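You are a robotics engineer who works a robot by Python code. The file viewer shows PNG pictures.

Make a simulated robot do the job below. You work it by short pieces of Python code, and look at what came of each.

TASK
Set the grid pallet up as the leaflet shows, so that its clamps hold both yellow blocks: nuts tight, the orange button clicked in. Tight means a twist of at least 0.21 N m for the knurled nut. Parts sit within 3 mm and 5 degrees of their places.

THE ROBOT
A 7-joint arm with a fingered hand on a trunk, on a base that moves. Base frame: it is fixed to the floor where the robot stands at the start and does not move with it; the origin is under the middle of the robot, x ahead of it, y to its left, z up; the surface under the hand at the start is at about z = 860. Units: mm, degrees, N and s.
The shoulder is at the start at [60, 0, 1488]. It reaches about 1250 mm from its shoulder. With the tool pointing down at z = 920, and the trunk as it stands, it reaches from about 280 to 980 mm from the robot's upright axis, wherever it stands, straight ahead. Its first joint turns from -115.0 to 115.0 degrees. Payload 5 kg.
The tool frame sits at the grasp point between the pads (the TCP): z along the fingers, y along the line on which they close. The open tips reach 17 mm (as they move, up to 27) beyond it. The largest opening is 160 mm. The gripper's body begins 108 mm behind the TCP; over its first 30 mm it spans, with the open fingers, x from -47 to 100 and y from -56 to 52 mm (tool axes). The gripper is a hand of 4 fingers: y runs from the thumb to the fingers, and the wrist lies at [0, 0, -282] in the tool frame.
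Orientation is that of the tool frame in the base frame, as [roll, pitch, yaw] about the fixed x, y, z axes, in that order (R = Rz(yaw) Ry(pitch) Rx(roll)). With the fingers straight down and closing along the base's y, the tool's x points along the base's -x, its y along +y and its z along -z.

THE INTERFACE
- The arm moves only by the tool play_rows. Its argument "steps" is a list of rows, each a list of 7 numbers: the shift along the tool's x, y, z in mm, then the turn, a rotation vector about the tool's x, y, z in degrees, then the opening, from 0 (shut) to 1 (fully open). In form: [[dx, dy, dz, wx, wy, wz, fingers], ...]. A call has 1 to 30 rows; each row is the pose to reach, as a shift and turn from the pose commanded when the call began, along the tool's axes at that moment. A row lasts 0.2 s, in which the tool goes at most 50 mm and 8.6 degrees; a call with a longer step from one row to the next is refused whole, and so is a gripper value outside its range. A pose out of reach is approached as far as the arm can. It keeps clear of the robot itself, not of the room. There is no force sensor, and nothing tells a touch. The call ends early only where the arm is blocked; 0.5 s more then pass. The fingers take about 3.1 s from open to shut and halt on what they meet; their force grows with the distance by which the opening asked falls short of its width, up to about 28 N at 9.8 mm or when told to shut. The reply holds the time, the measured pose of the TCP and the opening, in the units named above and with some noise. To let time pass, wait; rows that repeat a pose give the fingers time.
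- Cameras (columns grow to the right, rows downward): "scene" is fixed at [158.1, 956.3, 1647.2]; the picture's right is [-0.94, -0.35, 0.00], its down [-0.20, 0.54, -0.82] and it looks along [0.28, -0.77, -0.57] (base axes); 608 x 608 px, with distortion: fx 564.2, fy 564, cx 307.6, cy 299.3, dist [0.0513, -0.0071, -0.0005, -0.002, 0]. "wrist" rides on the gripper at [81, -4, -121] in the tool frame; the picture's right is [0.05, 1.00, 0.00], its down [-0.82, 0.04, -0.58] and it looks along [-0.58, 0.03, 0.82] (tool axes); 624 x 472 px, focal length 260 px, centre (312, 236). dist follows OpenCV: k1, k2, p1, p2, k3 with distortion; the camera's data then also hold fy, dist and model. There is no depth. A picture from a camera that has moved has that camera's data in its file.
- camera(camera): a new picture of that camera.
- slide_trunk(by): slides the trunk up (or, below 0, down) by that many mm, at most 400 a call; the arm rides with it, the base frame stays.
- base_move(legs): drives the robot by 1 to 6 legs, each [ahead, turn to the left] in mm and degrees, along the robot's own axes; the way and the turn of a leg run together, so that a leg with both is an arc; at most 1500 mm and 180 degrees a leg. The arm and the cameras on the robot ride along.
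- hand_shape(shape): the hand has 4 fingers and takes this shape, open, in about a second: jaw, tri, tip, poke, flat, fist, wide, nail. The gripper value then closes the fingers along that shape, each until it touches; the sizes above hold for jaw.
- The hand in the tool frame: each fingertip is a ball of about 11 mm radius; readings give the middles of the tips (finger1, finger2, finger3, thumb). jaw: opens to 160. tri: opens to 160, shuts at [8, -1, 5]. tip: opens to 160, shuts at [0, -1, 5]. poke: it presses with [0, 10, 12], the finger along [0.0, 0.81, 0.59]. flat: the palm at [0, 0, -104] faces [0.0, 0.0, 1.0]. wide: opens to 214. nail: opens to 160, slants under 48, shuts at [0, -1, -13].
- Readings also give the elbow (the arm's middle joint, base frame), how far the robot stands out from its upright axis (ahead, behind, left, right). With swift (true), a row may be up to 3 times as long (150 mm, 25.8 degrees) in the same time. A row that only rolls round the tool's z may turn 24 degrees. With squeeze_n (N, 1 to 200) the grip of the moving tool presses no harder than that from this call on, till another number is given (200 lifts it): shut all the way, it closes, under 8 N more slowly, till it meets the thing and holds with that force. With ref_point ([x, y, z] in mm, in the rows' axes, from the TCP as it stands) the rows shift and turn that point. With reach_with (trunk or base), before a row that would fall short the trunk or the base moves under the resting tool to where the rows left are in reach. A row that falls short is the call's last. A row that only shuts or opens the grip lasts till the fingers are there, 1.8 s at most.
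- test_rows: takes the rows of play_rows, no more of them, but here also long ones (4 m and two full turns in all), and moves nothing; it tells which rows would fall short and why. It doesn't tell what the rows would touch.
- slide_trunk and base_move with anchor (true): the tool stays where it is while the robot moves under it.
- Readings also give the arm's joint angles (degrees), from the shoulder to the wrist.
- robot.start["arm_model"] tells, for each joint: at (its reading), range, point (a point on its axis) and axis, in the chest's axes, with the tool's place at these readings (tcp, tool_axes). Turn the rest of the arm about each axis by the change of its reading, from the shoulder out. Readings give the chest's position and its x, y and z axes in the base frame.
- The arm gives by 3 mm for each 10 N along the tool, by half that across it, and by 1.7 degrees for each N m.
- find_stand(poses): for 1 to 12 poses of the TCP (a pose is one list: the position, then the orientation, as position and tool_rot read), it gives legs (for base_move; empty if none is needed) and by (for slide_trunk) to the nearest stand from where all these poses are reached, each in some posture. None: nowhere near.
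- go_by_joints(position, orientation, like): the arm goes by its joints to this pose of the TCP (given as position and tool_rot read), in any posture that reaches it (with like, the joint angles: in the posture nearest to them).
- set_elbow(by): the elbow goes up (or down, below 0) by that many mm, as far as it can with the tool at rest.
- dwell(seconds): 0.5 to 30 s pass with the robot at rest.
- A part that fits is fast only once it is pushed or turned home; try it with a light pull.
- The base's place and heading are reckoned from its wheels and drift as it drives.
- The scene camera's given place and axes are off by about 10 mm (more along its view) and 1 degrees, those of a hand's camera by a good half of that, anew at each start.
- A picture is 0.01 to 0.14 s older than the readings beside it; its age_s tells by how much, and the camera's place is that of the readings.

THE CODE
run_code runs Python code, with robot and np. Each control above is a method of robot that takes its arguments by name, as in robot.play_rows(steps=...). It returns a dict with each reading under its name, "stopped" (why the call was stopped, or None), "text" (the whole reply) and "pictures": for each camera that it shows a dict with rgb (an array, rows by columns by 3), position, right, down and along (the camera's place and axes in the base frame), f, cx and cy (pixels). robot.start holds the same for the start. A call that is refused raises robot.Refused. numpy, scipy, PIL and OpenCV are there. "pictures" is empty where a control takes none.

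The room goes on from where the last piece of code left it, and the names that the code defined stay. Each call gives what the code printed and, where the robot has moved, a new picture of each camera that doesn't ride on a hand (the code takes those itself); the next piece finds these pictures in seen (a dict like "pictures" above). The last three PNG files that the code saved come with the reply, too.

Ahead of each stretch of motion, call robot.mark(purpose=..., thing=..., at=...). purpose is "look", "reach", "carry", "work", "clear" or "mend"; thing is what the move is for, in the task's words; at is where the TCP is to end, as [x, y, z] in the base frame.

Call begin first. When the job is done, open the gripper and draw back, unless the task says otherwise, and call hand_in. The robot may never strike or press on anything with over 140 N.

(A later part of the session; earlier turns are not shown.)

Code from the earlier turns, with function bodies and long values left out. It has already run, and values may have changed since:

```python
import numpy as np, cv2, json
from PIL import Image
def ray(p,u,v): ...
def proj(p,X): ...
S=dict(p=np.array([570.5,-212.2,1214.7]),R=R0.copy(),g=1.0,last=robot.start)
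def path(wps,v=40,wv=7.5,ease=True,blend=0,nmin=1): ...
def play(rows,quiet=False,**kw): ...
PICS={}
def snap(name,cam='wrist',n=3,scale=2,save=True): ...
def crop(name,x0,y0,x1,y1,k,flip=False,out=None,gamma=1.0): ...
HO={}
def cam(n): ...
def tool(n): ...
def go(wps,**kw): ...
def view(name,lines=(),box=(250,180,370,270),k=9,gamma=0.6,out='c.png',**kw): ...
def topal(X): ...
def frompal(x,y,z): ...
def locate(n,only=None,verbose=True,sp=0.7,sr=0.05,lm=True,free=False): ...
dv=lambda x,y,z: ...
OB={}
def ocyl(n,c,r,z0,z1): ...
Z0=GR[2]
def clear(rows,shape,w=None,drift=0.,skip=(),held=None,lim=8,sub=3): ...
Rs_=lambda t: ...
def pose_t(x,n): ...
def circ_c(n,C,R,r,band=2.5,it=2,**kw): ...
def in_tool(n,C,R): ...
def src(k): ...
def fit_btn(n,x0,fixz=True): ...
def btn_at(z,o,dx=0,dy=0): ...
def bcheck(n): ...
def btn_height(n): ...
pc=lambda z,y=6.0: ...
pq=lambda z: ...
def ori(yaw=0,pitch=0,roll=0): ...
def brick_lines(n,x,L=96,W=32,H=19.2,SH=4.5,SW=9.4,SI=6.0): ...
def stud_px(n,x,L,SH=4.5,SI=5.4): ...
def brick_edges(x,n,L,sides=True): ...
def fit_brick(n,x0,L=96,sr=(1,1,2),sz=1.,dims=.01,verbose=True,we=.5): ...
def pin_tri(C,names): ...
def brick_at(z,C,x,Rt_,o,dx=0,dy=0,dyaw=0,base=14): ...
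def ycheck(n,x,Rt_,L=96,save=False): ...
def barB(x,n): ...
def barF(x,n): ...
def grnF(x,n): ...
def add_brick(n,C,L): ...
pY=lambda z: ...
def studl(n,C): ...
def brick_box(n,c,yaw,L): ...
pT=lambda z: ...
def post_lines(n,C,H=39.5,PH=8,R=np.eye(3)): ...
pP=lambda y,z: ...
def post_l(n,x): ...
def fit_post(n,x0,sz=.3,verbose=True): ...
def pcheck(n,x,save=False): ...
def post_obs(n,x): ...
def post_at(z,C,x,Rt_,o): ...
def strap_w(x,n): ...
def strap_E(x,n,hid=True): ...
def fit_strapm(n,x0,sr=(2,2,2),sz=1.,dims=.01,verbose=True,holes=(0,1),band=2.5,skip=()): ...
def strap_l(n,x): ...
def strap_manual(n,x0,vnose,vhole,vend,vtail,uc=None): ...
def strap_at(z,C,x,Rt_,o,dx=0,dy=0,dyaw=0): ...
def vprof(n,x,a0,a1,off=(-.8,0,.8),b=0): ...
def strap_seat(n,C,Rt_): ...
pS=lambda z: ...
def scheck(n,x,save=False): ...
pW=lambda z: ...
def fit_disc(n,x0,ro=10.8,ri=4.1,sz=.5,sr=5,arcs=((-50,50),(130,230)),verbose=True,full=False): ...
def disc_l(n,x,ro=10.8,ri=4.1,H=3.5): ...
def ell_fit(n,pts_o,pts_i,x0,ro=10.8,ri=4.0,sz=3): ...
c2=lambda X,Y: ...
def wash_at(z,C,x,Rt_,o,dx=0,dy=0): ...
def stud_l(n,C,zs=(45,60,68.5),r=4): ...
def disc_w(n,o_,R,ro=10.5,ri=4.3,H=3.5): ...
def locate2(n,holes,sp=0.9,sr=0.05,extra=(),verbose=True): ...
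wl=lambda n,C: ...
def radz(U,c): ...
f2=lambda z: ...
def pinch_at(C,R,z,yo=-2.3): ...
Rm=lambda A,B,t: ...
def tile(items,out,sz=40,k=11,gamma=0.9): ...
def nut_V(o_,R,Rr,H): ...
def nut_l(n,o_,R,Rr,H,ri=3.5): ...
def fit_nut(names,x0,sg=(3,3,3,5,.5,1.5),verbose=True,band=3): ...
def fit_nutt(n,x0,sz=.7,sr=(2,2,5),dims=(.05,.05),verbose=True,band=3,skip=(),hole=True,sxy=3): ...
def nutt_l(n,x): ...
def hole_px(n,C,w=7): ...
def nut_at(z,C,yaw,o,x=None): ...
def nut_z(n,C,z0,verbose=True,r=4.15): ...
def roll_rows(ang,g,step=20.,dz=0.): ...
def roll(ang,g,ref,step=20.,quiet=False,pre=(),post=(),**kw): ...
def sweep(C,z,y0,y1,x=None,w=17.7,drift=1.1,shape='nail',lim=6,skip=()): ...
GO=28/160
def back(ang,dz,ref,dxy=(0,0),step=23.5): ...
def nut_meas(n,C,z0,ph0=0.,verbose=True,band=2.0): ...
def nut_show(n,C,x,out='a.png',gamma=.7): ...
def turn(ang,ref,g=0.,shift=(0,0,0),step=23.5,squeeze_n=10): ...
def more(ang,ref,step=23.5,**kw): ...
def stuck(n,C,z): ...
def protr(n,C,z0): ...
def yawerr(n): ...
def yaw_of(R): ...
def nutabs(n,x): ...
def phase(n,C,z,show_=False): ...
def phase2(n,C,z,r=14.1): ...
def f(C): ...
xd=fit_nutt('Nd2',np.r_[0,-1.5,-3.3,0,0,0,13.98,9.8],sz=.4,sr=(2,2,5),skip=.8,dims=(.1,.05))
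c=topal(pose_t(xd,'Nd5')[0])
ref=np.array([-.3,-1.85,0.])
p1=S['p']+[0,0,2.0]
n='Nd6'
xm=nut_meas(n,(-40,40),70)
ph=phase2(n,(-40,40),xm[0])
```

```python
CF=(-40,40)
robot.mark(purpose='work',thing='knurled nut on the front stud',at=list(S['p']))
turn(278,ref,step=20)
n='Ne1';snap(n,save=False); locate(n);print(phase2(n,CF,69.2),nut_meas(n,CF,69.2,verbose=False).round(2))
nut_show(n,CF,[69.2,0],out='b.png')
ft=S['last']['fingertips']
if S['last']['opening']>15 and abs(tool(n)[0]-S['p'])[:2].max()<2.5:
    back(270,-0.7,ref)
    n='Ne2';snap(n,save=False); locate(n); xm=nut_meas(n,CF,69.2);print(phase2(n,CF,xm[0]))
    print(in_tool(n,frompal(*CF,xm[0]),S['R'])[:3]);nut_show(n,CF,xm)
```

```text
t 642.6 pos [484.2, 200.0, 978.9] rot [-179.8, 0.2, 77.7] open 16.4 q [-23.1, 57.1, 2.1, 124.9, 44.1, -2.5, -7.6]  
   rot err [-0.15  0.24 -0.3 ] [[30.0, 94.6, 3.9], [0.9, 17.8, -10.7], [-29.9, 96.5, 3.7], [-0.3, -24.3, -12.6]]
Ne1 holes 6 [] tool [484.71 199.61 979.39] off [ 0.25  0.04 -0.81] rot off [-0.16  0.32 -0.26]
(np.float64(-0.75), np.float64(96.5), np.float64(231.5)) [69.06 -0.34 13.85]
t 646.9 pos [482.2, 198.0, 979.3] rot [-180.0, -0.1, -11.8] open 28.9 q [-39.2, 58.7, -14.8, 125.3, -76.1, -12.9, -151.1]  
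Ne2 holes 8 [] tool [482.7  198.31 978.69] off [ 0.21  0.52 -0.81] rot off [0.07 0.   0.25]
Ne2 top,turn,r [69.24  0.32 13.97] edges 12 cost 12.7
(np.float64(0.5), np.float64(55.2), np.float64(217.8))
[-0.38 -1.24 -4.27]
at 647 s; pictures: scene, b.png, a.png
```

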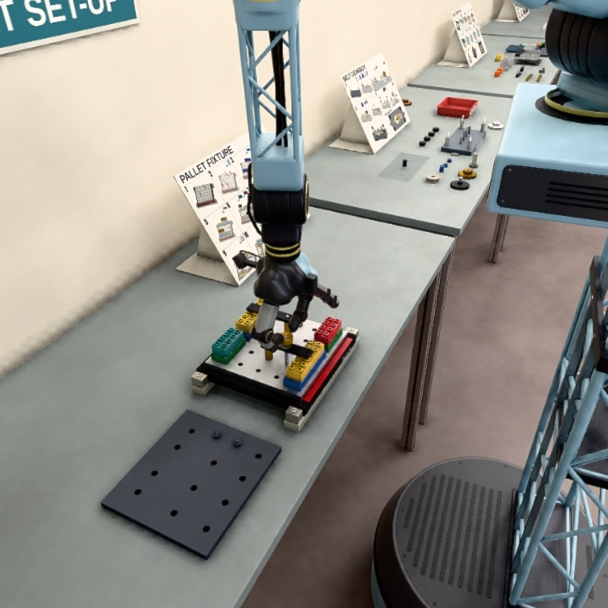

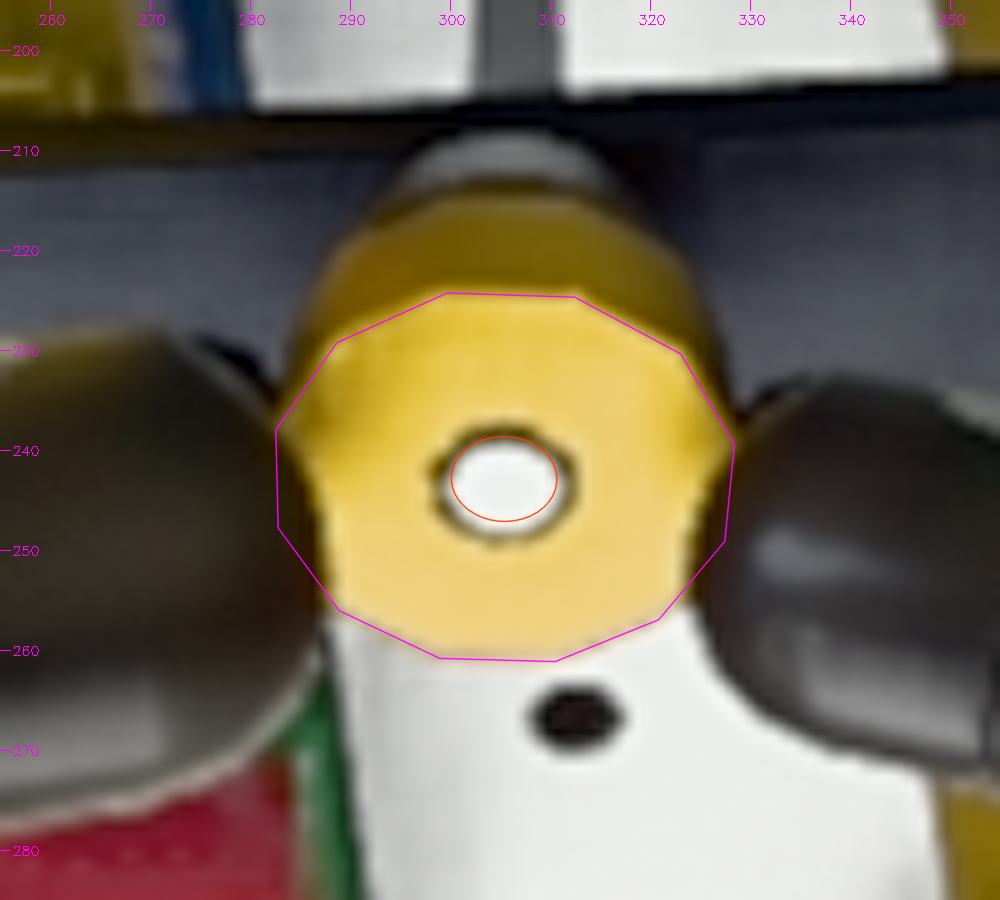

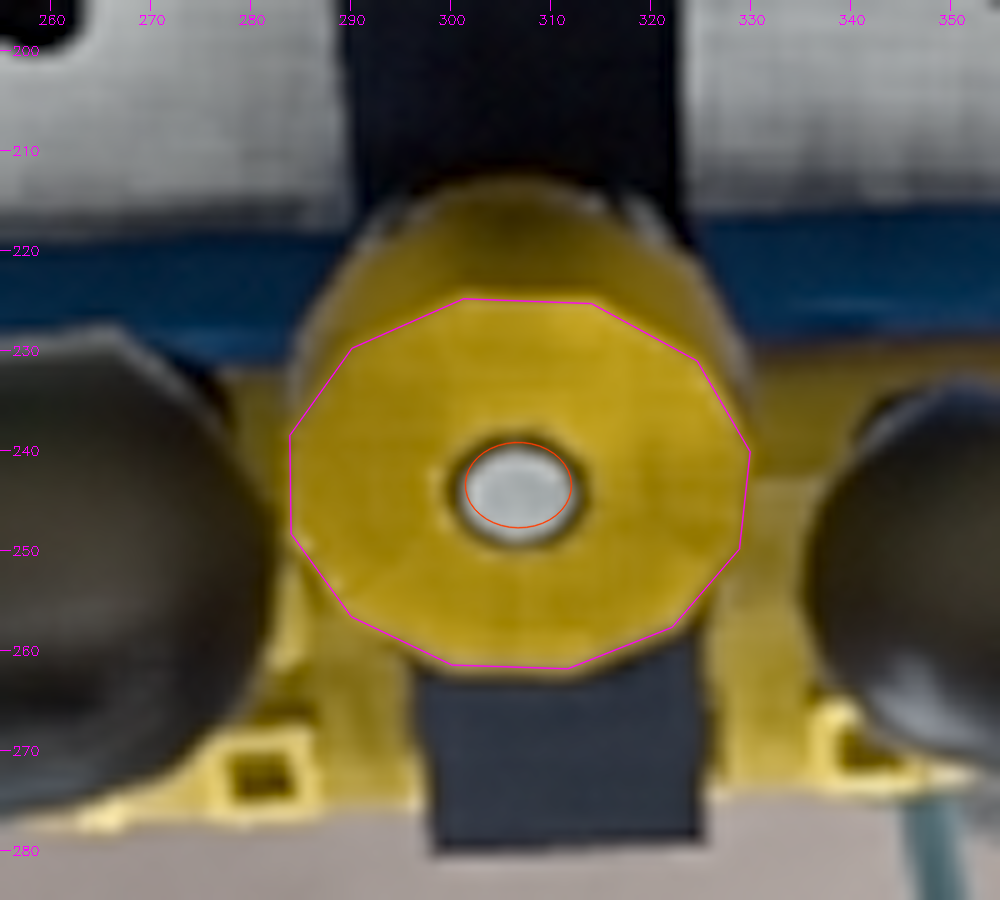

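```python
zprev=69.24
for k in (3,5,7,9):
    turn(270,ref)
    n='Ne%d'%k;snap(n,save=False); locate(n,verbose=False);print(n,phase2(n,CF,zprev-.94),'twist',round(yawerr(n),2))
    if S['last']['opening']<15 or abs(tool(n)[0]-S['p'])[:2].max()>2.5: print('grip odd');break
    back(270,-0.92,ref)
    n='Ne%d'%(k+1);snap(n,save=False); locate(n); xm=nut_meas(n,CF,zprev-.94);ph=phase2(n,CF,xm[0])
    xt=in_tool(n,frompal(*CF,xm[0]),S['R'])[:3];print(ph,xt)
    dz=zprev-xm[0];zprev=xm[0]
    if dz<.7 or abs(ph[0])>5 or not -5.6<xt[2]<-3.3: print('check');break
nut_show(n,CF,xm)
```

```text
t 650.9 pos [484.3, 199.6, 978.9] rot [-179.9, 0.1, 77.8] open 17.3 q [-23.0, 57.2, 2.2, 124.8, 44.4, -2.5, -7.9]  
   rot err [-0.08  0.12 -0.2 ] [[30.2, 106.0, 0.0], [-0.3, 19.1, -10.6], [-30.3, 94.6, 4.1], [0.4, -23.7, -12.9]]
Ne3 (np.float64(-2.0), np.float64(88.3), np.float64(226.9)) twist -0.26
t 655.2 pos [482.4, 197.8, 978.7] rot [179.9, -0.1, -11.7] open 27.4 q [-39.5, 58.8, -15.0, 125.2, -77.0, -13.1, -150.1]  
Ne4 holes 8 [] tool [481.95 198.14 977.97] off [-0.54  0.35 -0.61] rot off [-0.02  0.1   0.36]
Ne4 top,turn,r [68.28  0.25 14.03] edges 12 cost 11.1
(np.float64(0.25), np.float64(75.6), np.float64(220.5)) [ 0.33 -1.55 -4.03]
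t 659.0 pos [485.1, 199.1, 978.8] rot [-179.8, 0.1, 77.6] open 16.3 q [-23.0, 57.3, 2.1, 124.8, 42.6, -2.6, -6.0]  
   rot err [-0.06  0.22 -0.4 ] [[30.1, 99.1, 3.4], [-0.5, 18.2, -11.6], [-30.8, 95.1, 4.7], [0.7, -23.8, -12.9]]
Ne5 (np.float64(-1.25), np.float64(95.1), np.float64(233.8)) twist -0.33
t 663.4 pos [481.1, 197.0, 977.3] rot [180.0, 0.1, -11.7] open 27.6 q [-40.6, 59.1, -16.3, 125.3, -76.6, -14.2, -149.9]  
Ne6 holes 8 [] tool [482.27 196.86 977.07] off [-0.22 -0.94 -0.59] rot off [0.05 0.03 0.27]
Ne6 top,turn,r [67.26 -0.88 14.05] edges 12 cost 15.2
(np.float64(0.75), np.float64(71.6), np.float64(213.6)) [-0.25 -2.75 -3.91]
t 667.4 pos [484.9, 199.0, 977.2] rot [180.0, 0.2, 77.5] open 16.1 q [-23.2, 57.3, 2.1, 124.8, 44.6, -2.7, -7.8]  
   rot err [-0.2   0.04 -0.5 ] [[29.7, 93.7, 4.8], [-0.6, 17.6, -11.1], [-29.8, 100.5, 3.3], [0.4, -24.2, -12.8]]
Ne7 (np.float64(-1.0), np.float64(83.0), np.float64(229.7)) twist -0.48
t 671.7 pos [482.1, 198.3, 976.3] rot [-179.9, 0.2, -12.0] open 28.0 q [-40.6, 59.2, -16.3, 125.2, -77.4, -14.6, -149.0]  
Ne8 holes 9 [] tool [481.69 198.1  976.55] off [-0.8   0.3  -0.19] rot off [0.26 0.24 0.09]
Ne8 top,turn,r [66.42  0.16 14.03] edges 12 cost 9.5
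(np.float64(0.25), np.float64(55.2), np.float64(223.1)) [ 0.55 -1.66 -3.58]
t 675.7 pos [485.2, 199.4, 975.5] rot [-179.7, 0.2, 77.7] open 17.9 q [-23.2, 57.6, 2.1, 124.6, 44.3, -2.7, -7.7]  
   rot err [-0.13  0.34 -0.3 ] [[29.9, 94.6, 4.8], [0.0, 19.9, -12.0], [-30.0, 95.6, 4.6], [-0.7, -23.6, -14.5]]
Ne9 (np.float64(-1.0), np.float64(86.6), np.float64(232.4)) twist -0.28
t 680.0 pos [482.4, 197.4, 974.4] rot [179.9, 0.4, -11.6] open 27.6 q [-40.5, 59.6, -16.4, 124.9, -77.6, -14.7, -149.3]  
Ne10 holes 9 [] tool [482.57 197.39 974.71] off [ 0.08 -0.4  -1.11] rot off [0.23 0.38 0.51]
Ne10 top,turn,r [65.38 -0.33 14.05] edges 12 cost 12.2
(np.float64(-0.5), np.float64(52.4), np.float64(213.2)) [-0.46 -2.17 -4.38]
at 680 s; pictures: scene, a.png
```

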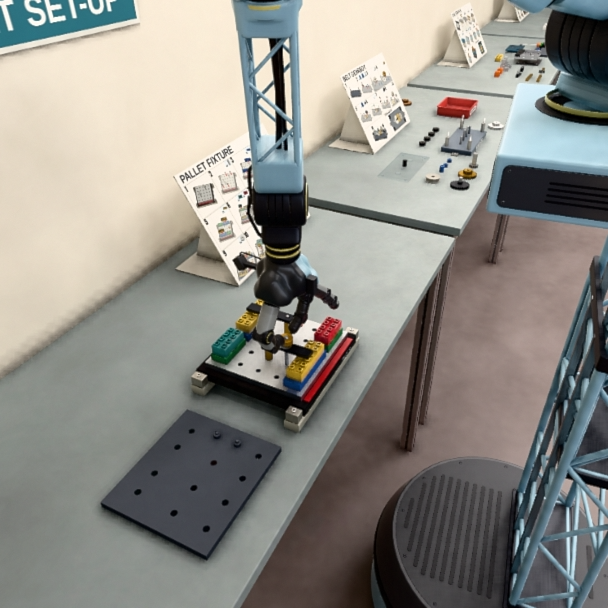

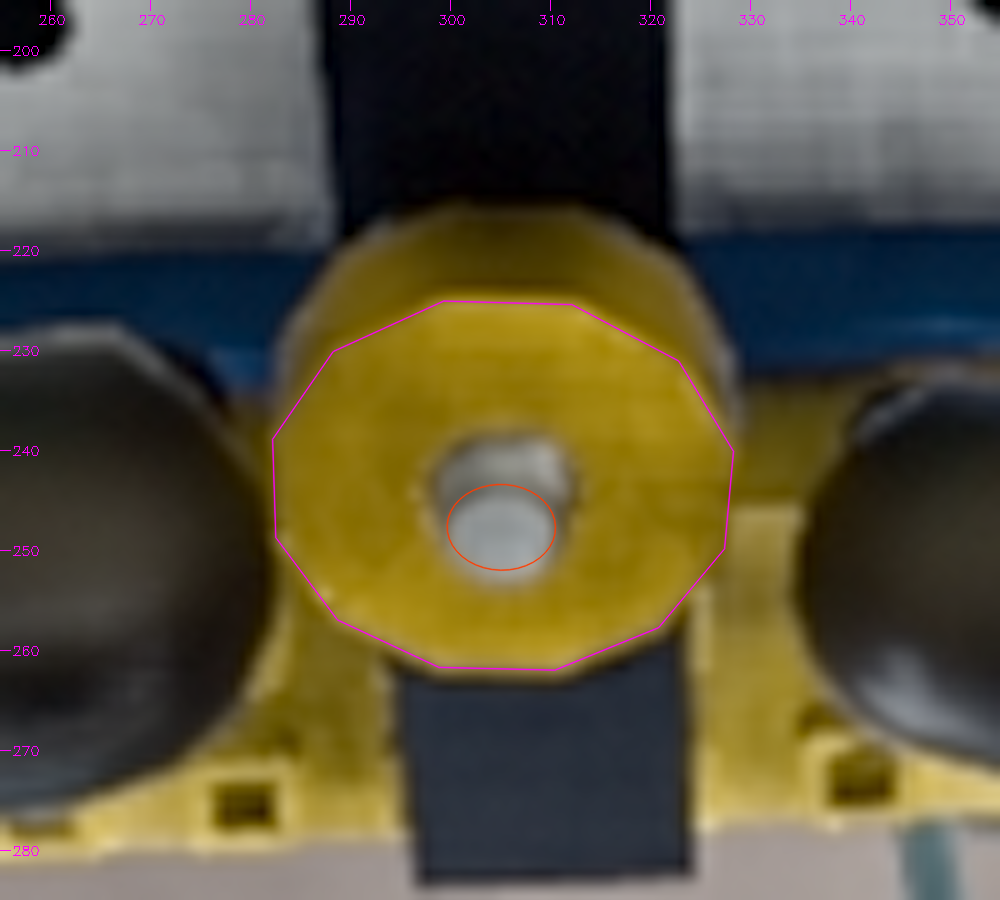

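```python
robot.mark(purpose='work',thing='tighten the knurled nut on the front stud',at=list(S['p']))
turn(95,ref,step=14,squeeze_n=28);tot=95
for i in range(8):
    n='Nf%d'%i;snap(n,save=False,n=4); o=locate(n,verbose=False);ph=phase2(n,CF,64.9);tw=yawerr(n)
    print(n,'turned',tot,'phase',ph,'twist',round(tw,2),'off',o.round(1),'holes',len(HO[n]),'z_tool',round(in_tool(n,frompal(*CF,64.9),S['R'])[2],1))
    if tw>=.58 or ph[0]<-8.5 or ph[0]>3 or abs(o[:2]).max()>2.5 or tot>=250: break
    st=25 if tw<.2 else (20 if tw<.4 else 14)
    more(st,ref,step=6.5,squeeze_n=28);tot+=st
view(n,lines=[],box=(255,195,355,285),k=10,gamma=.7,out='a.png')
```

```text
t 682.9 pos [481.8, 199.2, 976.5] rot [-179.8, -0.1, -106.9] open 14.9 q [-28.7, 57.6, -3.4, 125.2, -42.8, -3.9, -93.4]  
   rot err [-0.15 -0.16  0.1 ] [[29.3, 96.0, 3.1], [0.5, 18.8, -10.8], [-29.8, 96.3, 4.6], [0.0, -23.0, -13.1]]
Nf0 turned 95 phase (np.float64(1.25), np.float64(334.8), np.float64(361.5)) twist 0.08 off [ 0.1 -0.  -0.7] holes 5 z_tool -3.5
t 684.3 pos [482.5, 200.3, 976.4] rot [-179.7, 0.1, -132.1] open 14.7 q [-27.9, 57.6, -2.4, 125.2, -30.7, -3.5, -80.6]  
   rot err [-0.13 -0.29 -0.1 ] [[30.2, 94.8, 5.0], [0.5, 18.8, -10.8], [-30.3, 93.3, 5.3], [0.0, -23.0, -13.1]]
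Nf1 turned 120 phase (np.float64(-0.5), np.float64(136.8), np.float64(265.9)) twist -0.05 off [ 0.2 -0.1 -0.7] holes 6 z_tool -3.5
t 685.6 pos [483.0, 200.8, 976.3] rot [-179.7, 0.1, -157.0] open 14.7 q [-27.0, 57.6, -1.4, 125.1, -18.8, -2.9, -68.0]  
   rot err [-0.24 -0.21 -0.  ] [[30.2, 94.8, 5.0], [0.5, 18.8, -10.8], [-30.3, 93.3, 5.3], [0.0, -23.0, -13.1]]
Nf2 turned 145 phase (np.float64(0.25), np.float64(101.3), np.float64(207.3)) twist 0.11 off [ 0.  -0.1 -0.6] holes 7 z_tool -3.4
t 686.9 pos [481.6, 201.6, 975.9] rot [-179.9, 0.0, 178.7] open 14.4 q [-26.1, 57.6, -0.5, 124.9, -7.3, -2.4, -55.6]  
   rot err [-0.1  0.   0.7] [[30.2, 94.8, 5.0], [-0.4, 18.1, -11.0], [-30.3, 93.3, 5.3], [0.0, -23.0, -13.1]]
Nf3 turned 170 phase (np.float64(-2.25), np.float64(97.4), np.float64(191.3)) twist 0.7 off [ 0.   0.1 -0.7] holes 4 z_tool -3.5
at 687 s; pictures: scene, a.png
```

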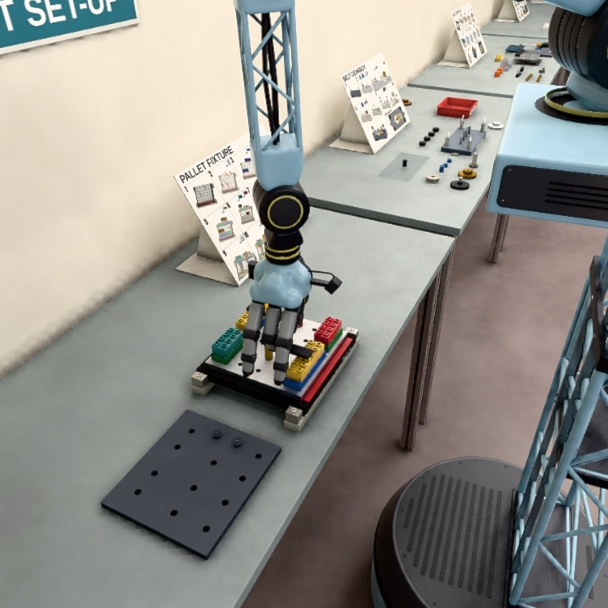

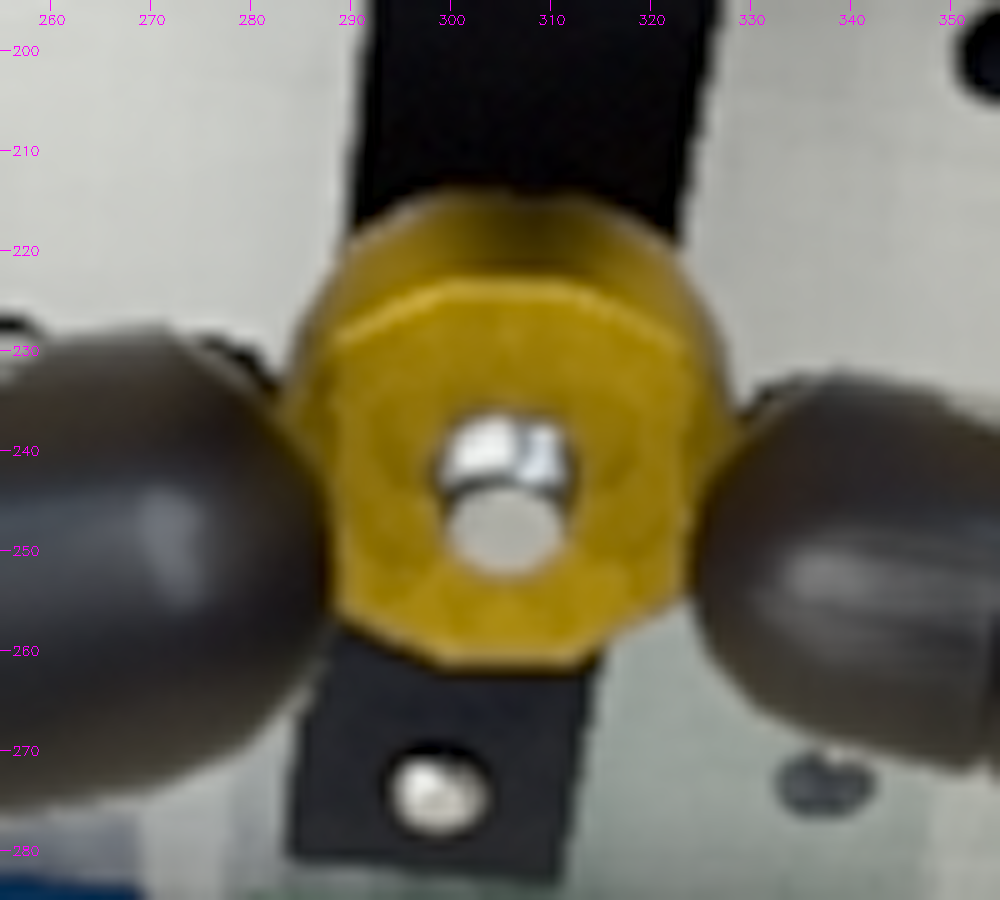

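```python
more(8,ref,step=4,squeeze_n=28)
n='Nf4';snap(n,save=False,n=5); o=locate(n);ph=phase2(n,CF,64.8);tw=yawerr(n);a0=(yaw_of(tool(n)[1])-ph[0])%30
print(ph,'twist',round(tw,2),'nut turn before',(yaw_of(tool('Nf3')[1])+2.25)%30,'now',a0)
robot.mark(purpose='clear',thing='knurled nut on the front stud',at=list(S['p']))
play([(S['p'],S['R'],32/160)])
n='Nf5';snap(n,n=5); locate(n);ph=phase2(n,CF,64.8);print(ph,'twist',round(yawerr(n),2),'spring-back N m',round((tw-yawerr(n))/1.7,2),'nut turn',(yaw_of(tool(n)[1])-ph[0])%30)
xm=nut_meas(n,CF,64.8,ph0=ph[0]);nut_show(n,CF,xm)
```

```text
t 687.6 pos [481.9, 201.6, 976.0] rot [-179.7, 0.1, 170.8] open 14.1 q [-26.1, 57.5, -0.5, 124.8, -3.4, -2.1, -51.6]  
   rot err [-0.31 -0.05  0.8 ] [[30.2, 94.8, 5.0], [-0.4, 18.1, -11.0], [-30.3, 93.3, 5.3], [0.0, -23.0, -13.1]]
Nf4 holes 4 [] tool [482.73 201.76 975.14] off [ 0.12  0.23 -0.68] rot off [-0.54  0.02  0.8 ]
(np.float64(-2.25), np.float64(82.8), np.float64(210.8)) twist 0.8 nut turn before 0.9478752554574148 now 23.048631915321952
t 689.3 pos [482.0, 201.2, 975.9] rot [-179.6, -0.1, 170.0] open 31.8 q [-26.0, 57.5, -0.4, 124.8, -3.1, -2.1, -51.2]  
   cmd [482.61 201.54 975.82] err [-0.61 -0.34  0.08] rot err [-0.38  0.17  0.  ]
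Nf5 holes 4 [] tool [482.57 201.76 976.13] off [-0.04  0.22  0.31] rot off [-0.37 -0.03  0.04]
(np.float64(-4.5), np.float64(88.4), np.float64(215.6)) twist 0.04 spring-back N m 0.44 nut turn 24.544688797902165
Nf5 top,turn,r [64.62 -4.   14.2 ] edges 12 cost 30.1
at 689 s; pictures: scene, Nf5.png, a.png
```

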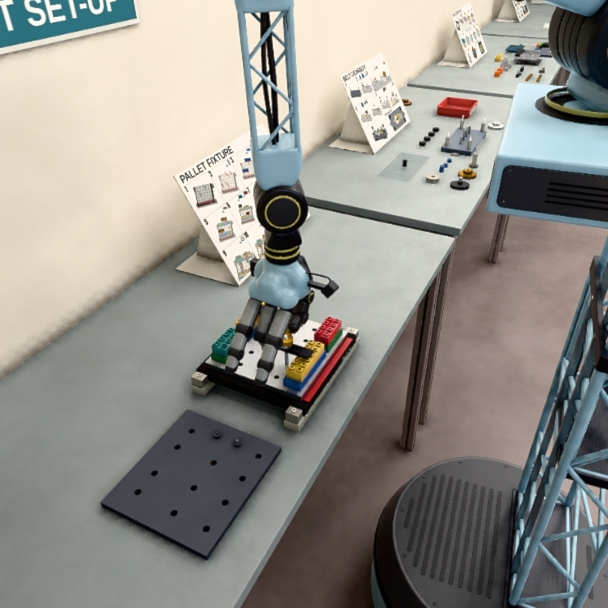

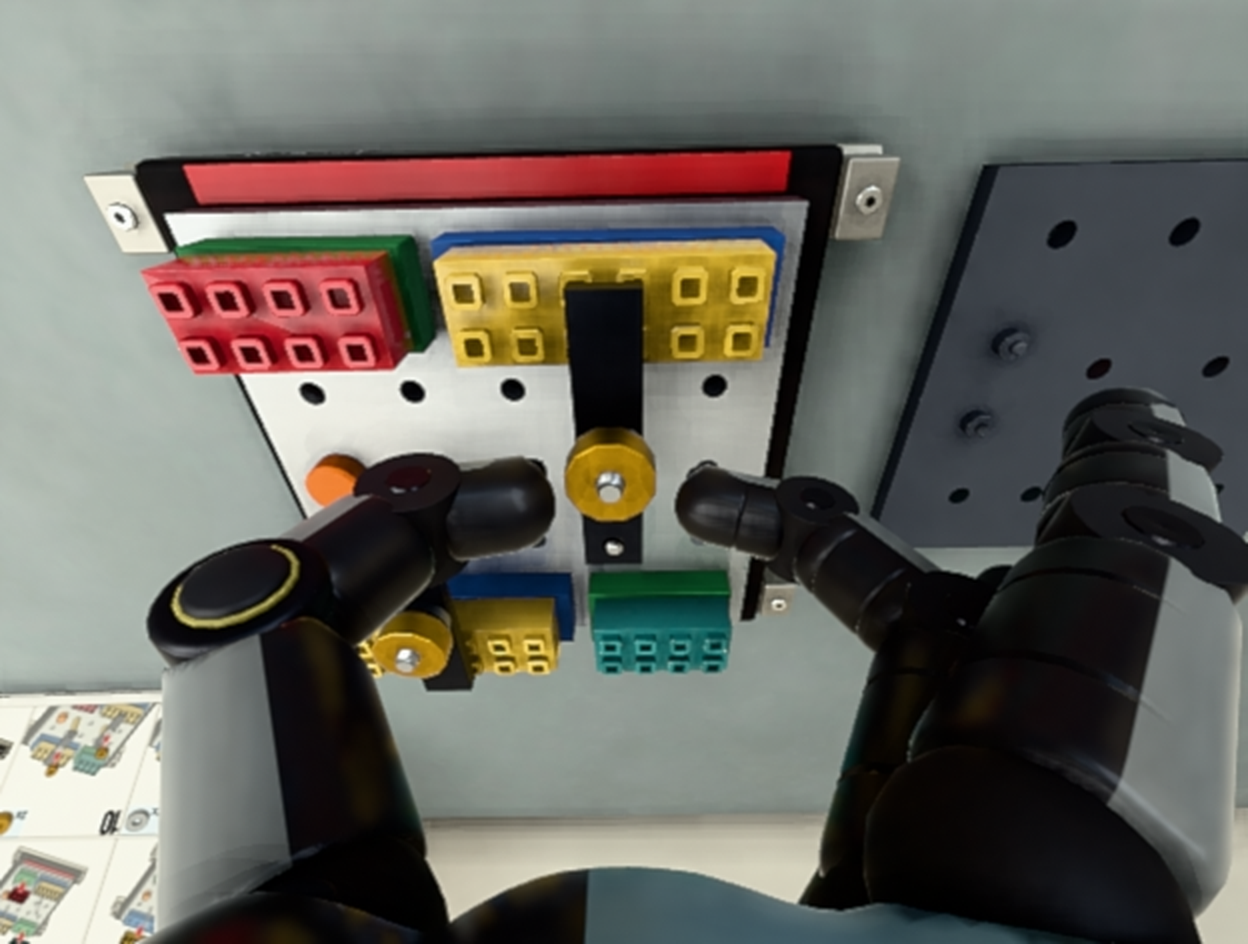

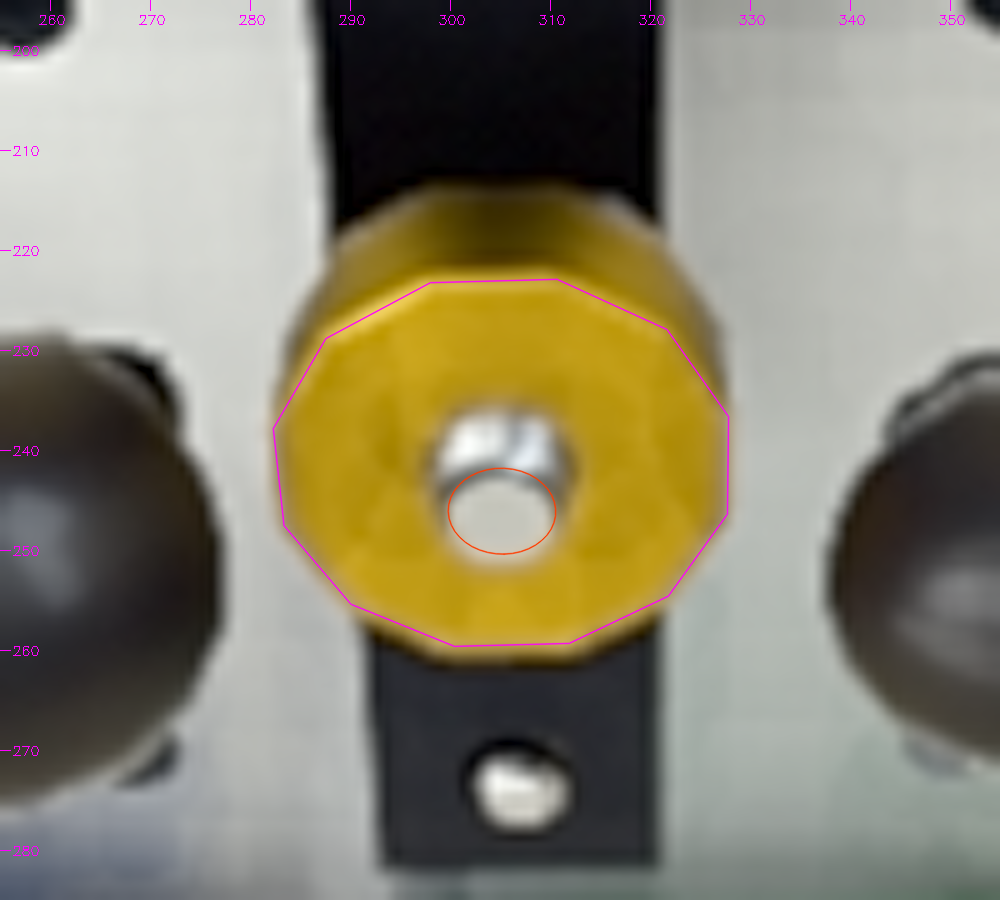

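```python
ocyl('nutF',frompal(-40,40,0),14.2,Z0+54.5,Z0+65)
pe=frompal(-40,10,190)
rows=path([(S['p']+[0,0,35],S['R'],32/160),(pe,S['R'],1.0)],v=16,blend=.6)
clear(rows,'nail',lim=8)
robot.mark(purpose='clear',thing='finished pallet',at=list(pe))
play(rows+[])
snap('Z1',n=6); locate('Z1')
p=snap('sZ1','scene',n=6,save=False);crop('sZ1',180,275,380,445,6,out='b.png')
```

```text
clear: all >8
t 691.8 pos [479.7, 170.2, 1103.0] rot [-179.7, 0.0, 170.0] open 93.2 q [-22.0, 40.7, 0.2, 132.8, -3.1, 6.6, -54.9]  
   cmd [ 479.3   169.77 1103.72] err [ 0.4   0.43 -0.72] rot err [-0.3   0.05  0.  ]
Z1 holes 9 [] tool [ 479.74  170.29 1102.86] off [ 0.44  0.51 -0.86] rot off [-0.42 -0.05  0.05]
at 693 s; pictures: scene, Z1.png, b.png
```

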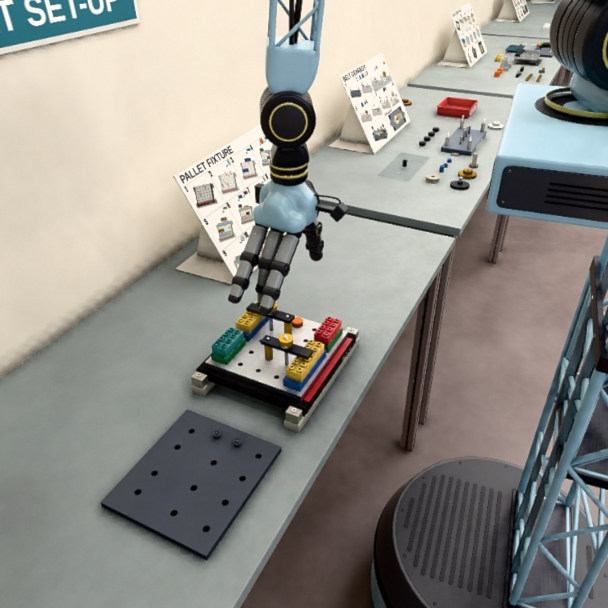

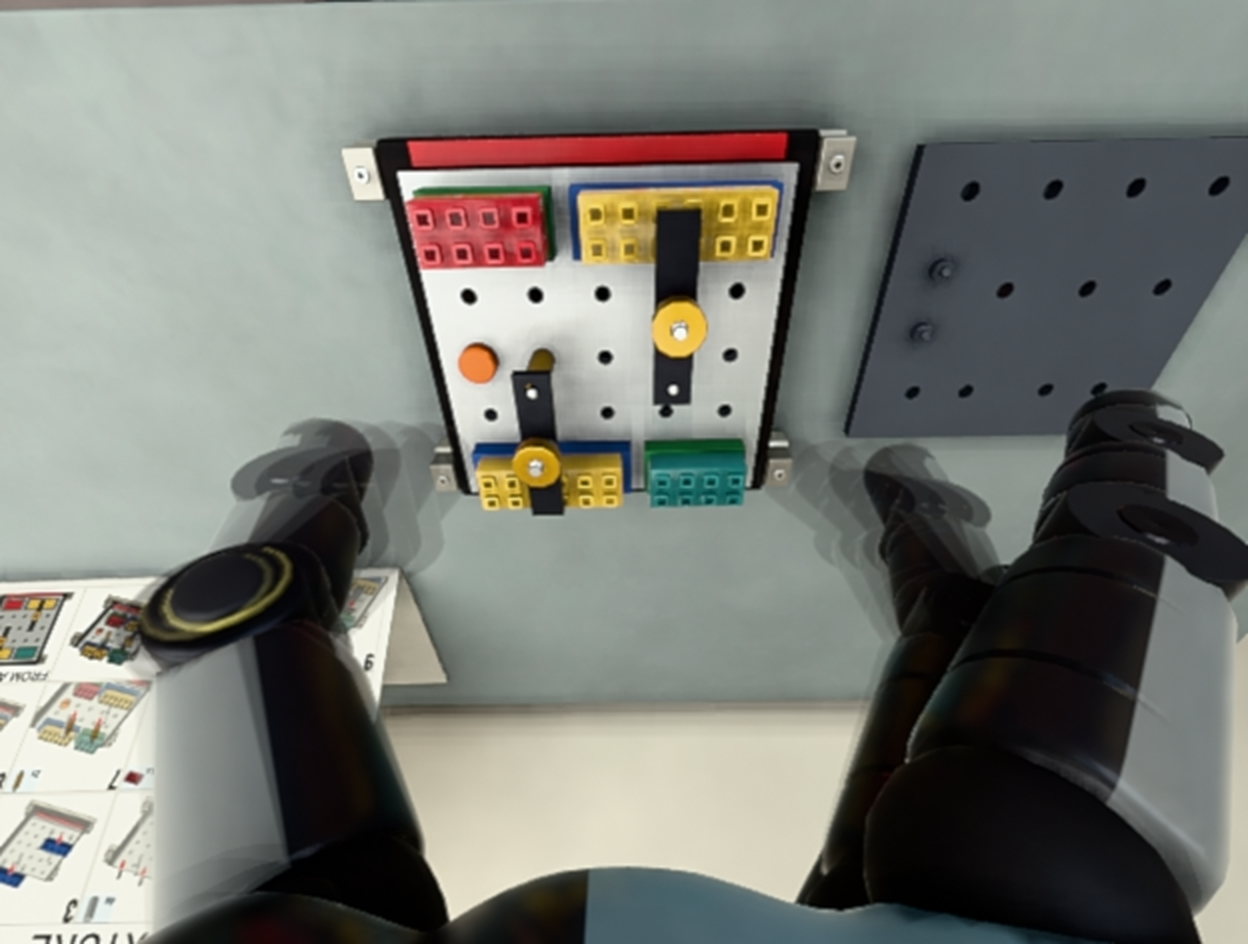

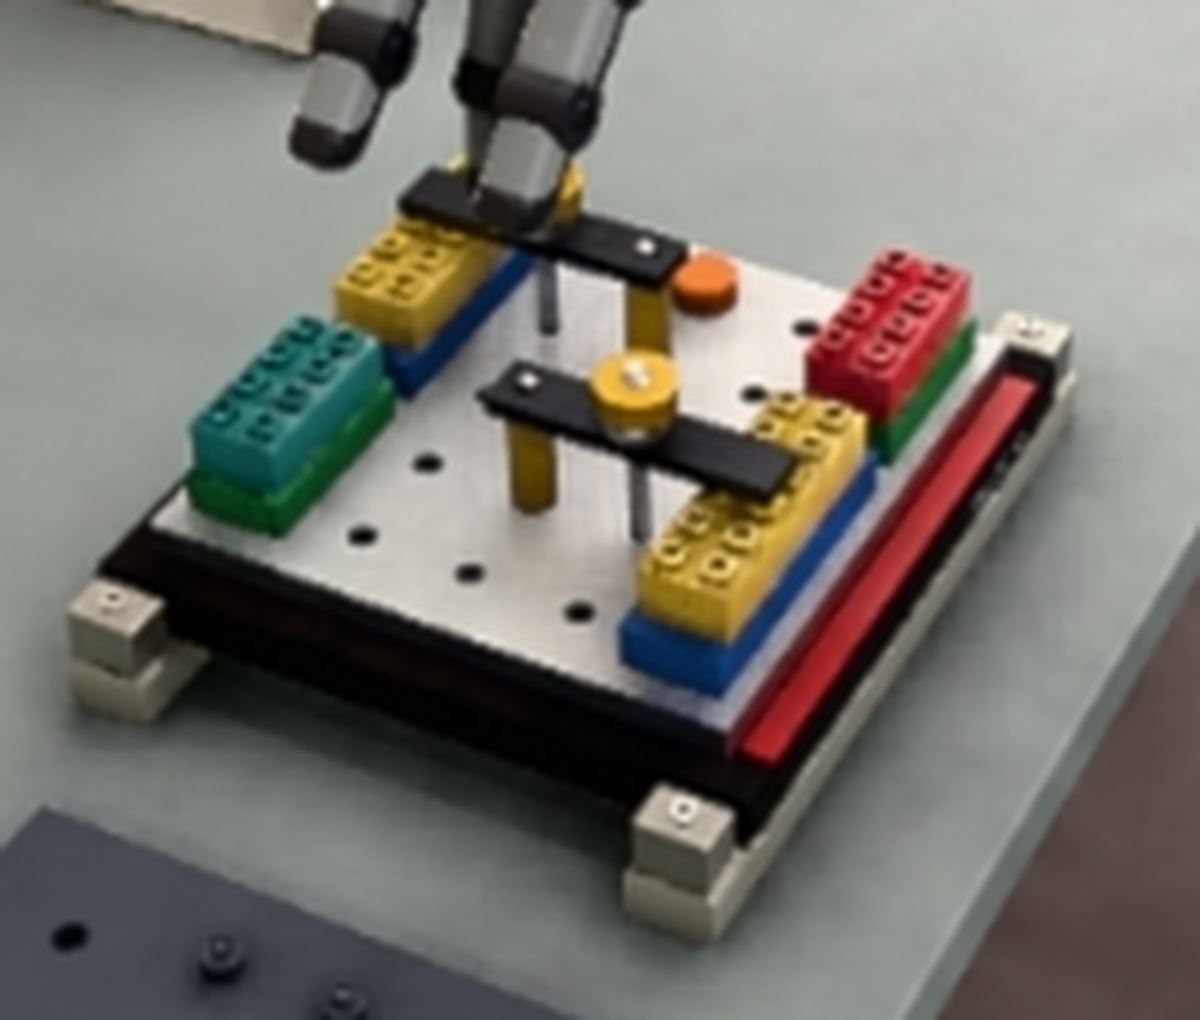

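```python
snap('Z2',n=8,save=False); locate('Z2')
p=cam('Z2');L=[]
def rect(c,lx,ly,z,col=(255,0,255)):
    return (proj(p,np.array([frompal(c[0]+a*lx/2,c[1]+b*ly/2,z) for a,b in((1,1),(1,-1),(-1,-1),(-1,1),(1,1))])),col)
t=np.linspace(0,6.3,40);cir=lambda c,r,z,col=(0,255,0):(proj(p,np.array([frompal(c[0]+r*np.cos(a),c[1]+r*np.sin(a),z) for a in t])),col)
for k in('yelF','yelB','tealB','redF','orange'): print(k,topal(OB[k][1]).round(1),OB[k][-1] if OB[k][0]=='b' else OB[k][2:])
for k,c in(('yelF',(-80,40)),('yelB',(80,-40)),('tealB',(80,60)),('redF',(-80,-60))):
    h=OB[k][3];L.append(rect(c,2*min(h[:2]),2*max(h[:2]),35.5))
L+=[rect((-40.6,40),100.2,21.3,47.2,(0,255,255)),rect((40.6,-40),100.2,21.3,47.2,(0,255,255)),cir((-40,40),14,64.7),cir((40,-40),14,64.7),cir((0,-80),OB['orange'][2],2*OB['orange'][3])]
view('Z2',lines=L,box=(190,70,410,270),k=6,gamma=.85,out='a.png')
for C in((-40,40),(40,-40)): nut_meas('Z2',C,64.8,ph0=phase2('Z2',C,64.8)[0])
try: print('button',btn_height('Z2'))
except Exception as e: print(e)
# the leaflet's plan view, straightened
src_=np.float32([(478,568),(556,676),(467,836),(352,712)])/2
a=np.clip(PICS['Nd0']['avg'],0,255).astype(np.uint8);a=a[270:430,170:300]
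Image.fromarray(a).resize((130*7,160*7),Image.LANCZOS).rotate(35,expand=True,resample=Image.BICUBIC).save('b.png')
```

```text
Z2 holes 9 [] tool [ 479.72  170.28 1102.85] off [ 0.42  0.51 -0.87] rot off [-0.42 -0.04  0.06]
yelF [-80.6  39.9  27.2] [48.  16.  11.8]
yelB [ 79.3 -39.2  27.2] [48.  16.  11.8]
tealB [79.3 59.5 27.2] [32.  16.  11.8]
redF [-80.1 -59.8  27.2] [32.  16.  11.8]
orange [  0. -80.   6.] (12, np.float64(6.0))
Z2 top,turn,r [64.32 -2.8  14.13] edges 12 cost 19.9
Z2 top,turn,r [64.7   2.9  14.38] edges 12 cost 20.9
Z2 heights [ 1.46 -8.5  -6.02  1.2 ]
button [np.float64(1.4588442761715863), np.float64(-8.504273987880767), np.float64(-6.018013693414479), np.float64(1.2012344555131016)]
at 693 s; pictures: a.png, b.png
```

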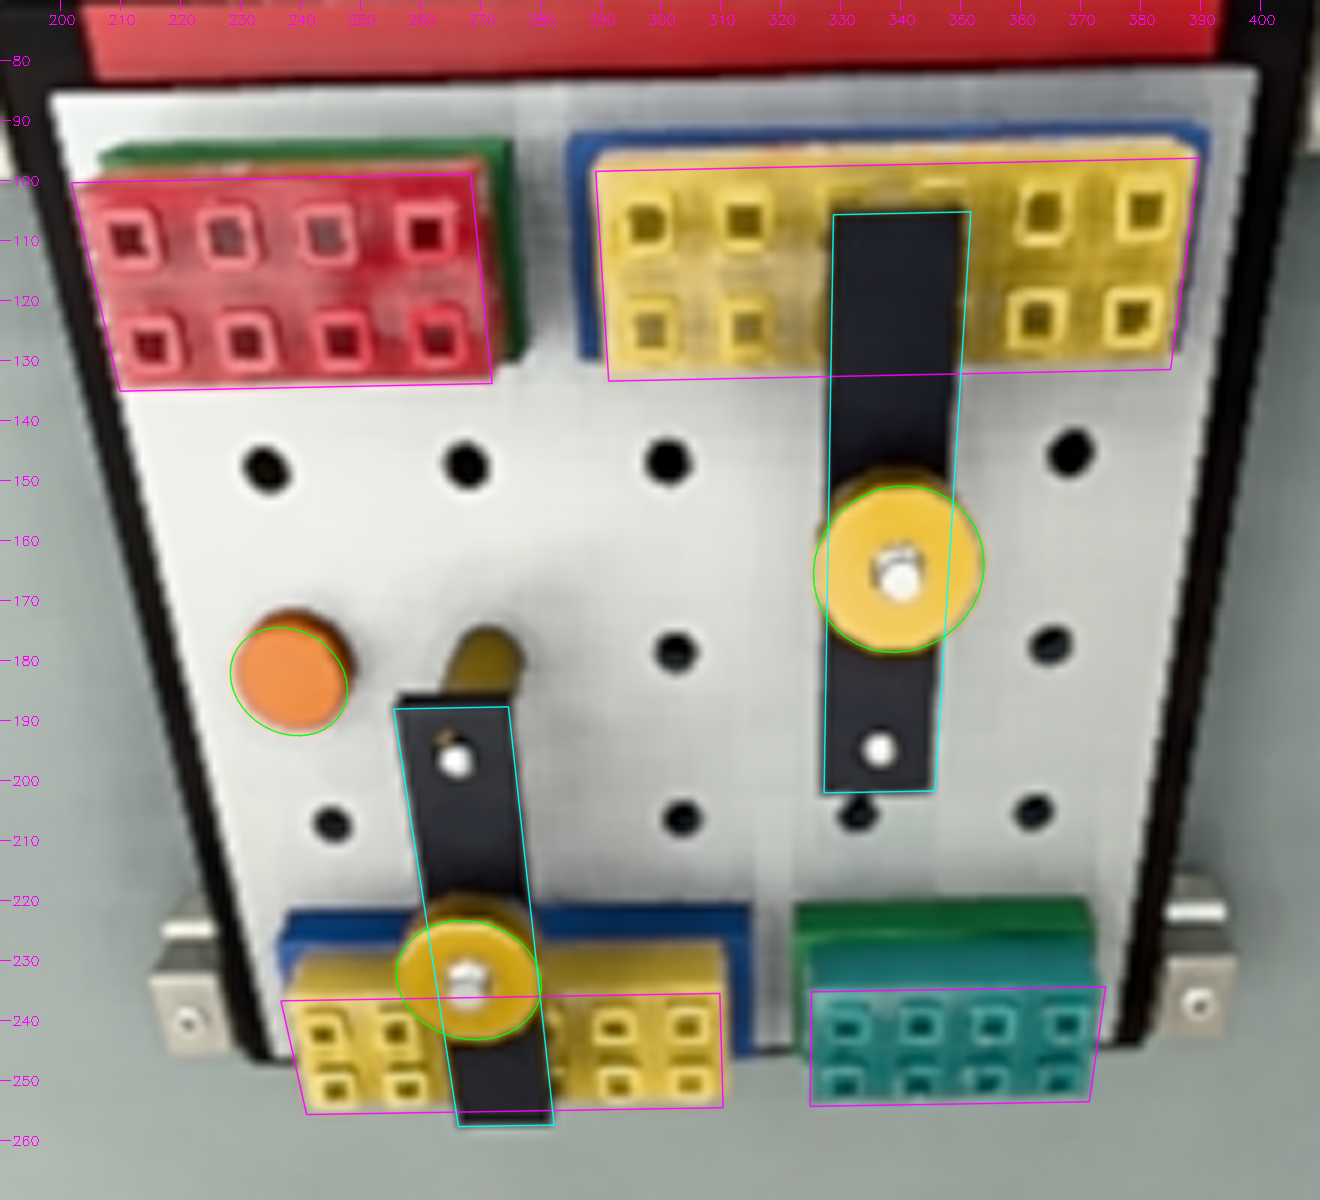

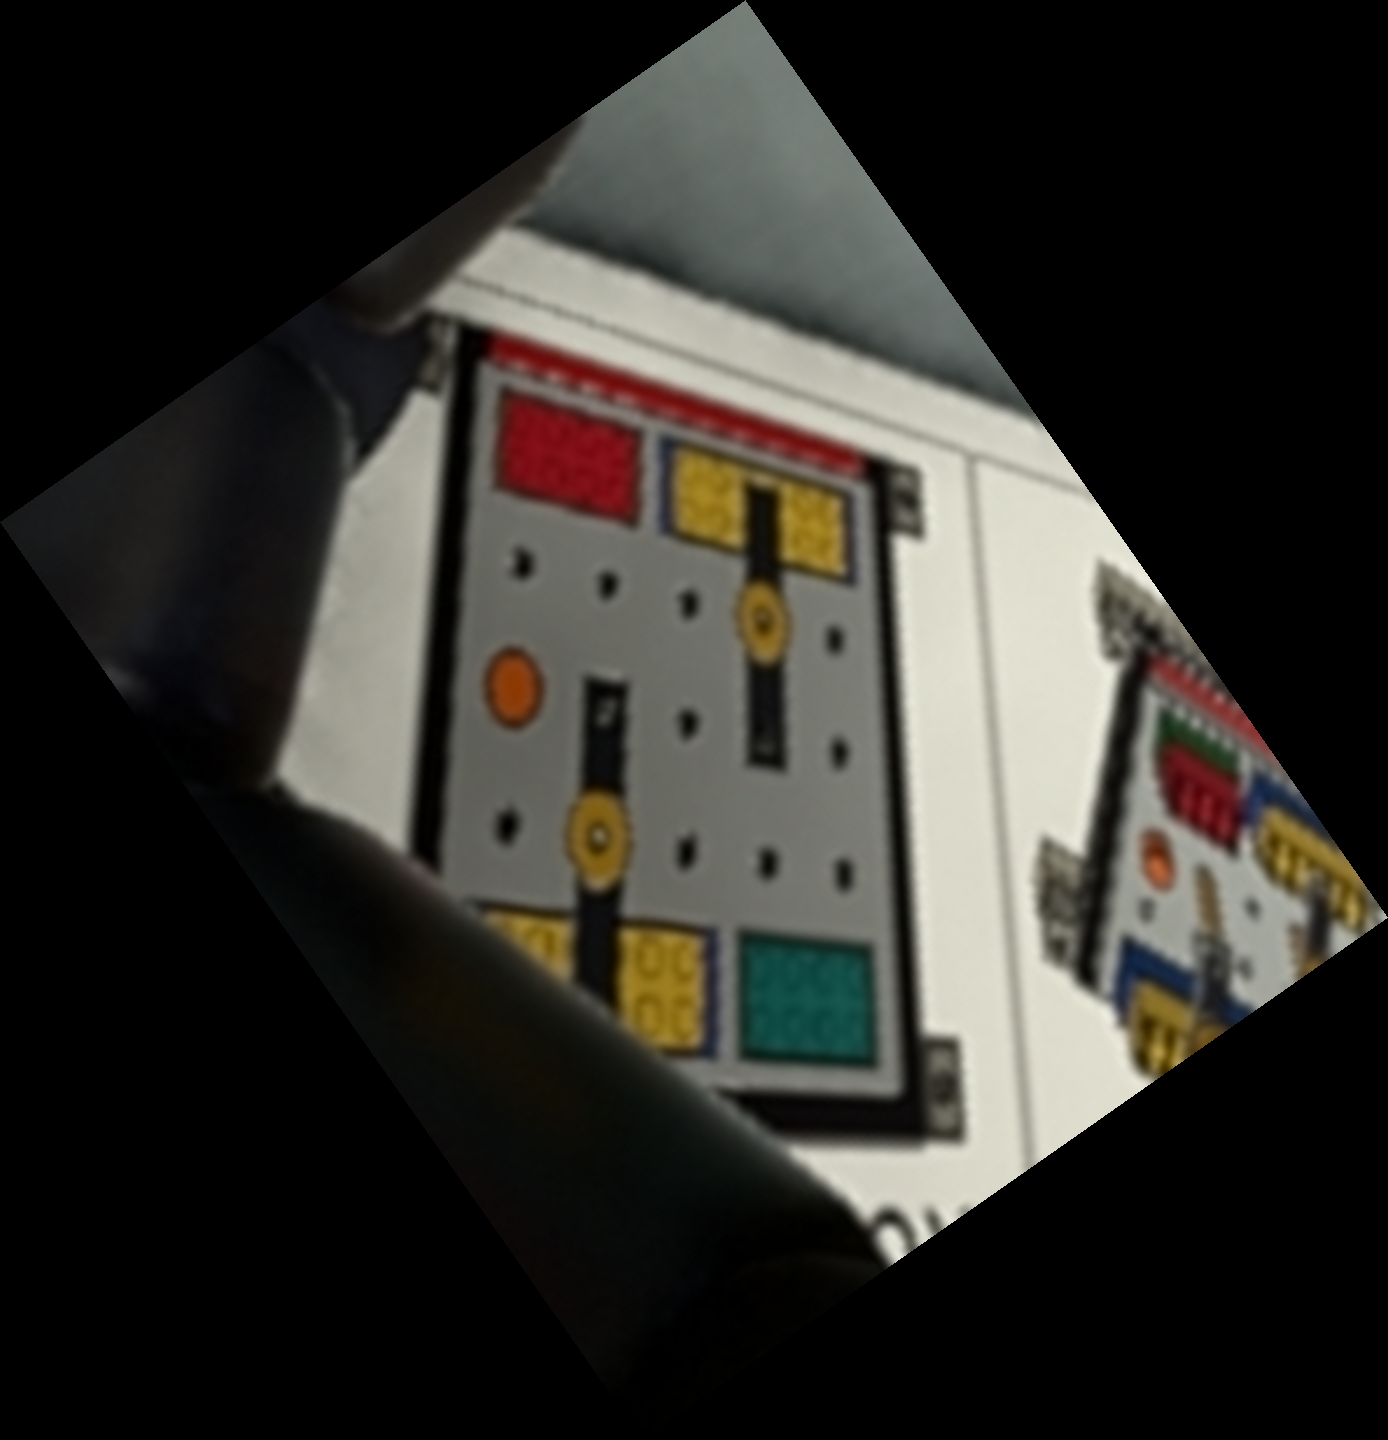

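```python
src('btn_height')
for n in('Na6','Na9','Nb1','Nb9','Nb12','Ne1','Z2'):
    p=cam(n);C=frompal(0,-80,11);uv=proj(p,C)[0]
    if not(20<uv[0]<600 and 20<uv[1]<450): continue
    try:
        uvc,rr,rms,cc=circ_c(n,C,ori(0),12,band=2)
        q,d=ray(p,*uvc);a=frompal(0,-80,0);t=((a-q)[:2]@d[:2])/(d[:2]@d[:2])
        print(n,'r',round(rr,2),'rms',round(rms,2),'top on the hole axis',topal(q+d*t).round(2),'view',(d/np.linalg.norm(d)).round(2))
    except Exception as e: print(n,e)
tile([(n,frompal(0,-80,6)) for n in('Nb12','Nb9','Z2')],'a.png',sz=56,k=10,gamma=.8)
print(S['last']['text'][:200])
```

```text
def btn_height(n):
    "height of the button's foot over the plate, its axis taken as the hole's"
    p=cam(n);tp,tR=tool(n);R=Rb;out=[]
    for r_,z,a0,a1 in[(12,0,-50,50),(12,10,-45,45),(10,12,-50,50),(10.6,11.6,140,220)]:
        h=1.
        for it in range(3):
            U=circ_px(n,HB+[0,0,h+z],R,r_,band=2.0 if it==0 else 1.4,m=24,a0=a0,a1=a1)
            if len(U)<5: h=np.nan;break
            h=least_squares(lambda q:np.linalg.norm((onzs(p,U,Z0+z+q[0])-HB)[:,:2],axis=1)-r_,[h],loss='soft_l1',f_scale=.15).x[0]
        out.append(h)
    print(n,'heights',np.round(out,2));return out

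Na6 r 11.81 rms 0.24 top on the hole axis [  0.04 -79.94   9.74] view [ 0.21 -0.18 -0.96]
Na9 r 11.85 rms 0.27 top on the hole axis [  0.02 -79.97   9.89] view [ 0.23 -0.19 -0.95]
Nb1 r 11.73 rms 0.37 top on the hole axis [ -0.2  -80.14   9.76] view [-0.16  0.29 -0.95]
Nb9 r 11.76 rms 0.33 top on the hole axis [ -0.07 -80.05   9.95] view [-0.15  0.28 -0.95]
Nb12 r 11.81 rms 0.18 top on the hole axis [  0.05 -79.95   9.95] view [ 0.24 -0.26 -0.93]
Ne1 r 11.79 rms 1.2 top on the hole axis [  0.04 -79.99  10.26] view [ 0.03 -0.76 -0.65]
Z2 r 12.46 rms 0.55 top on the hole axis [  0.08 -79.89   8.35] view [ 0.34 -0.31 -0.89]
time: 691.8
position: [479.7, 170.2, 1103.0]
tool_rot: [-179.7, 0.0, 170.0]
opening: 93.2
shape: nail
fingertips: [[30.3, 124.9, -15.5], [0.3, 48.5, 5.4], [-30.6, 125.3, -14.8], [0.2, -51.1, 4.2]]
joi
at 693 s; pictures: a.png
```

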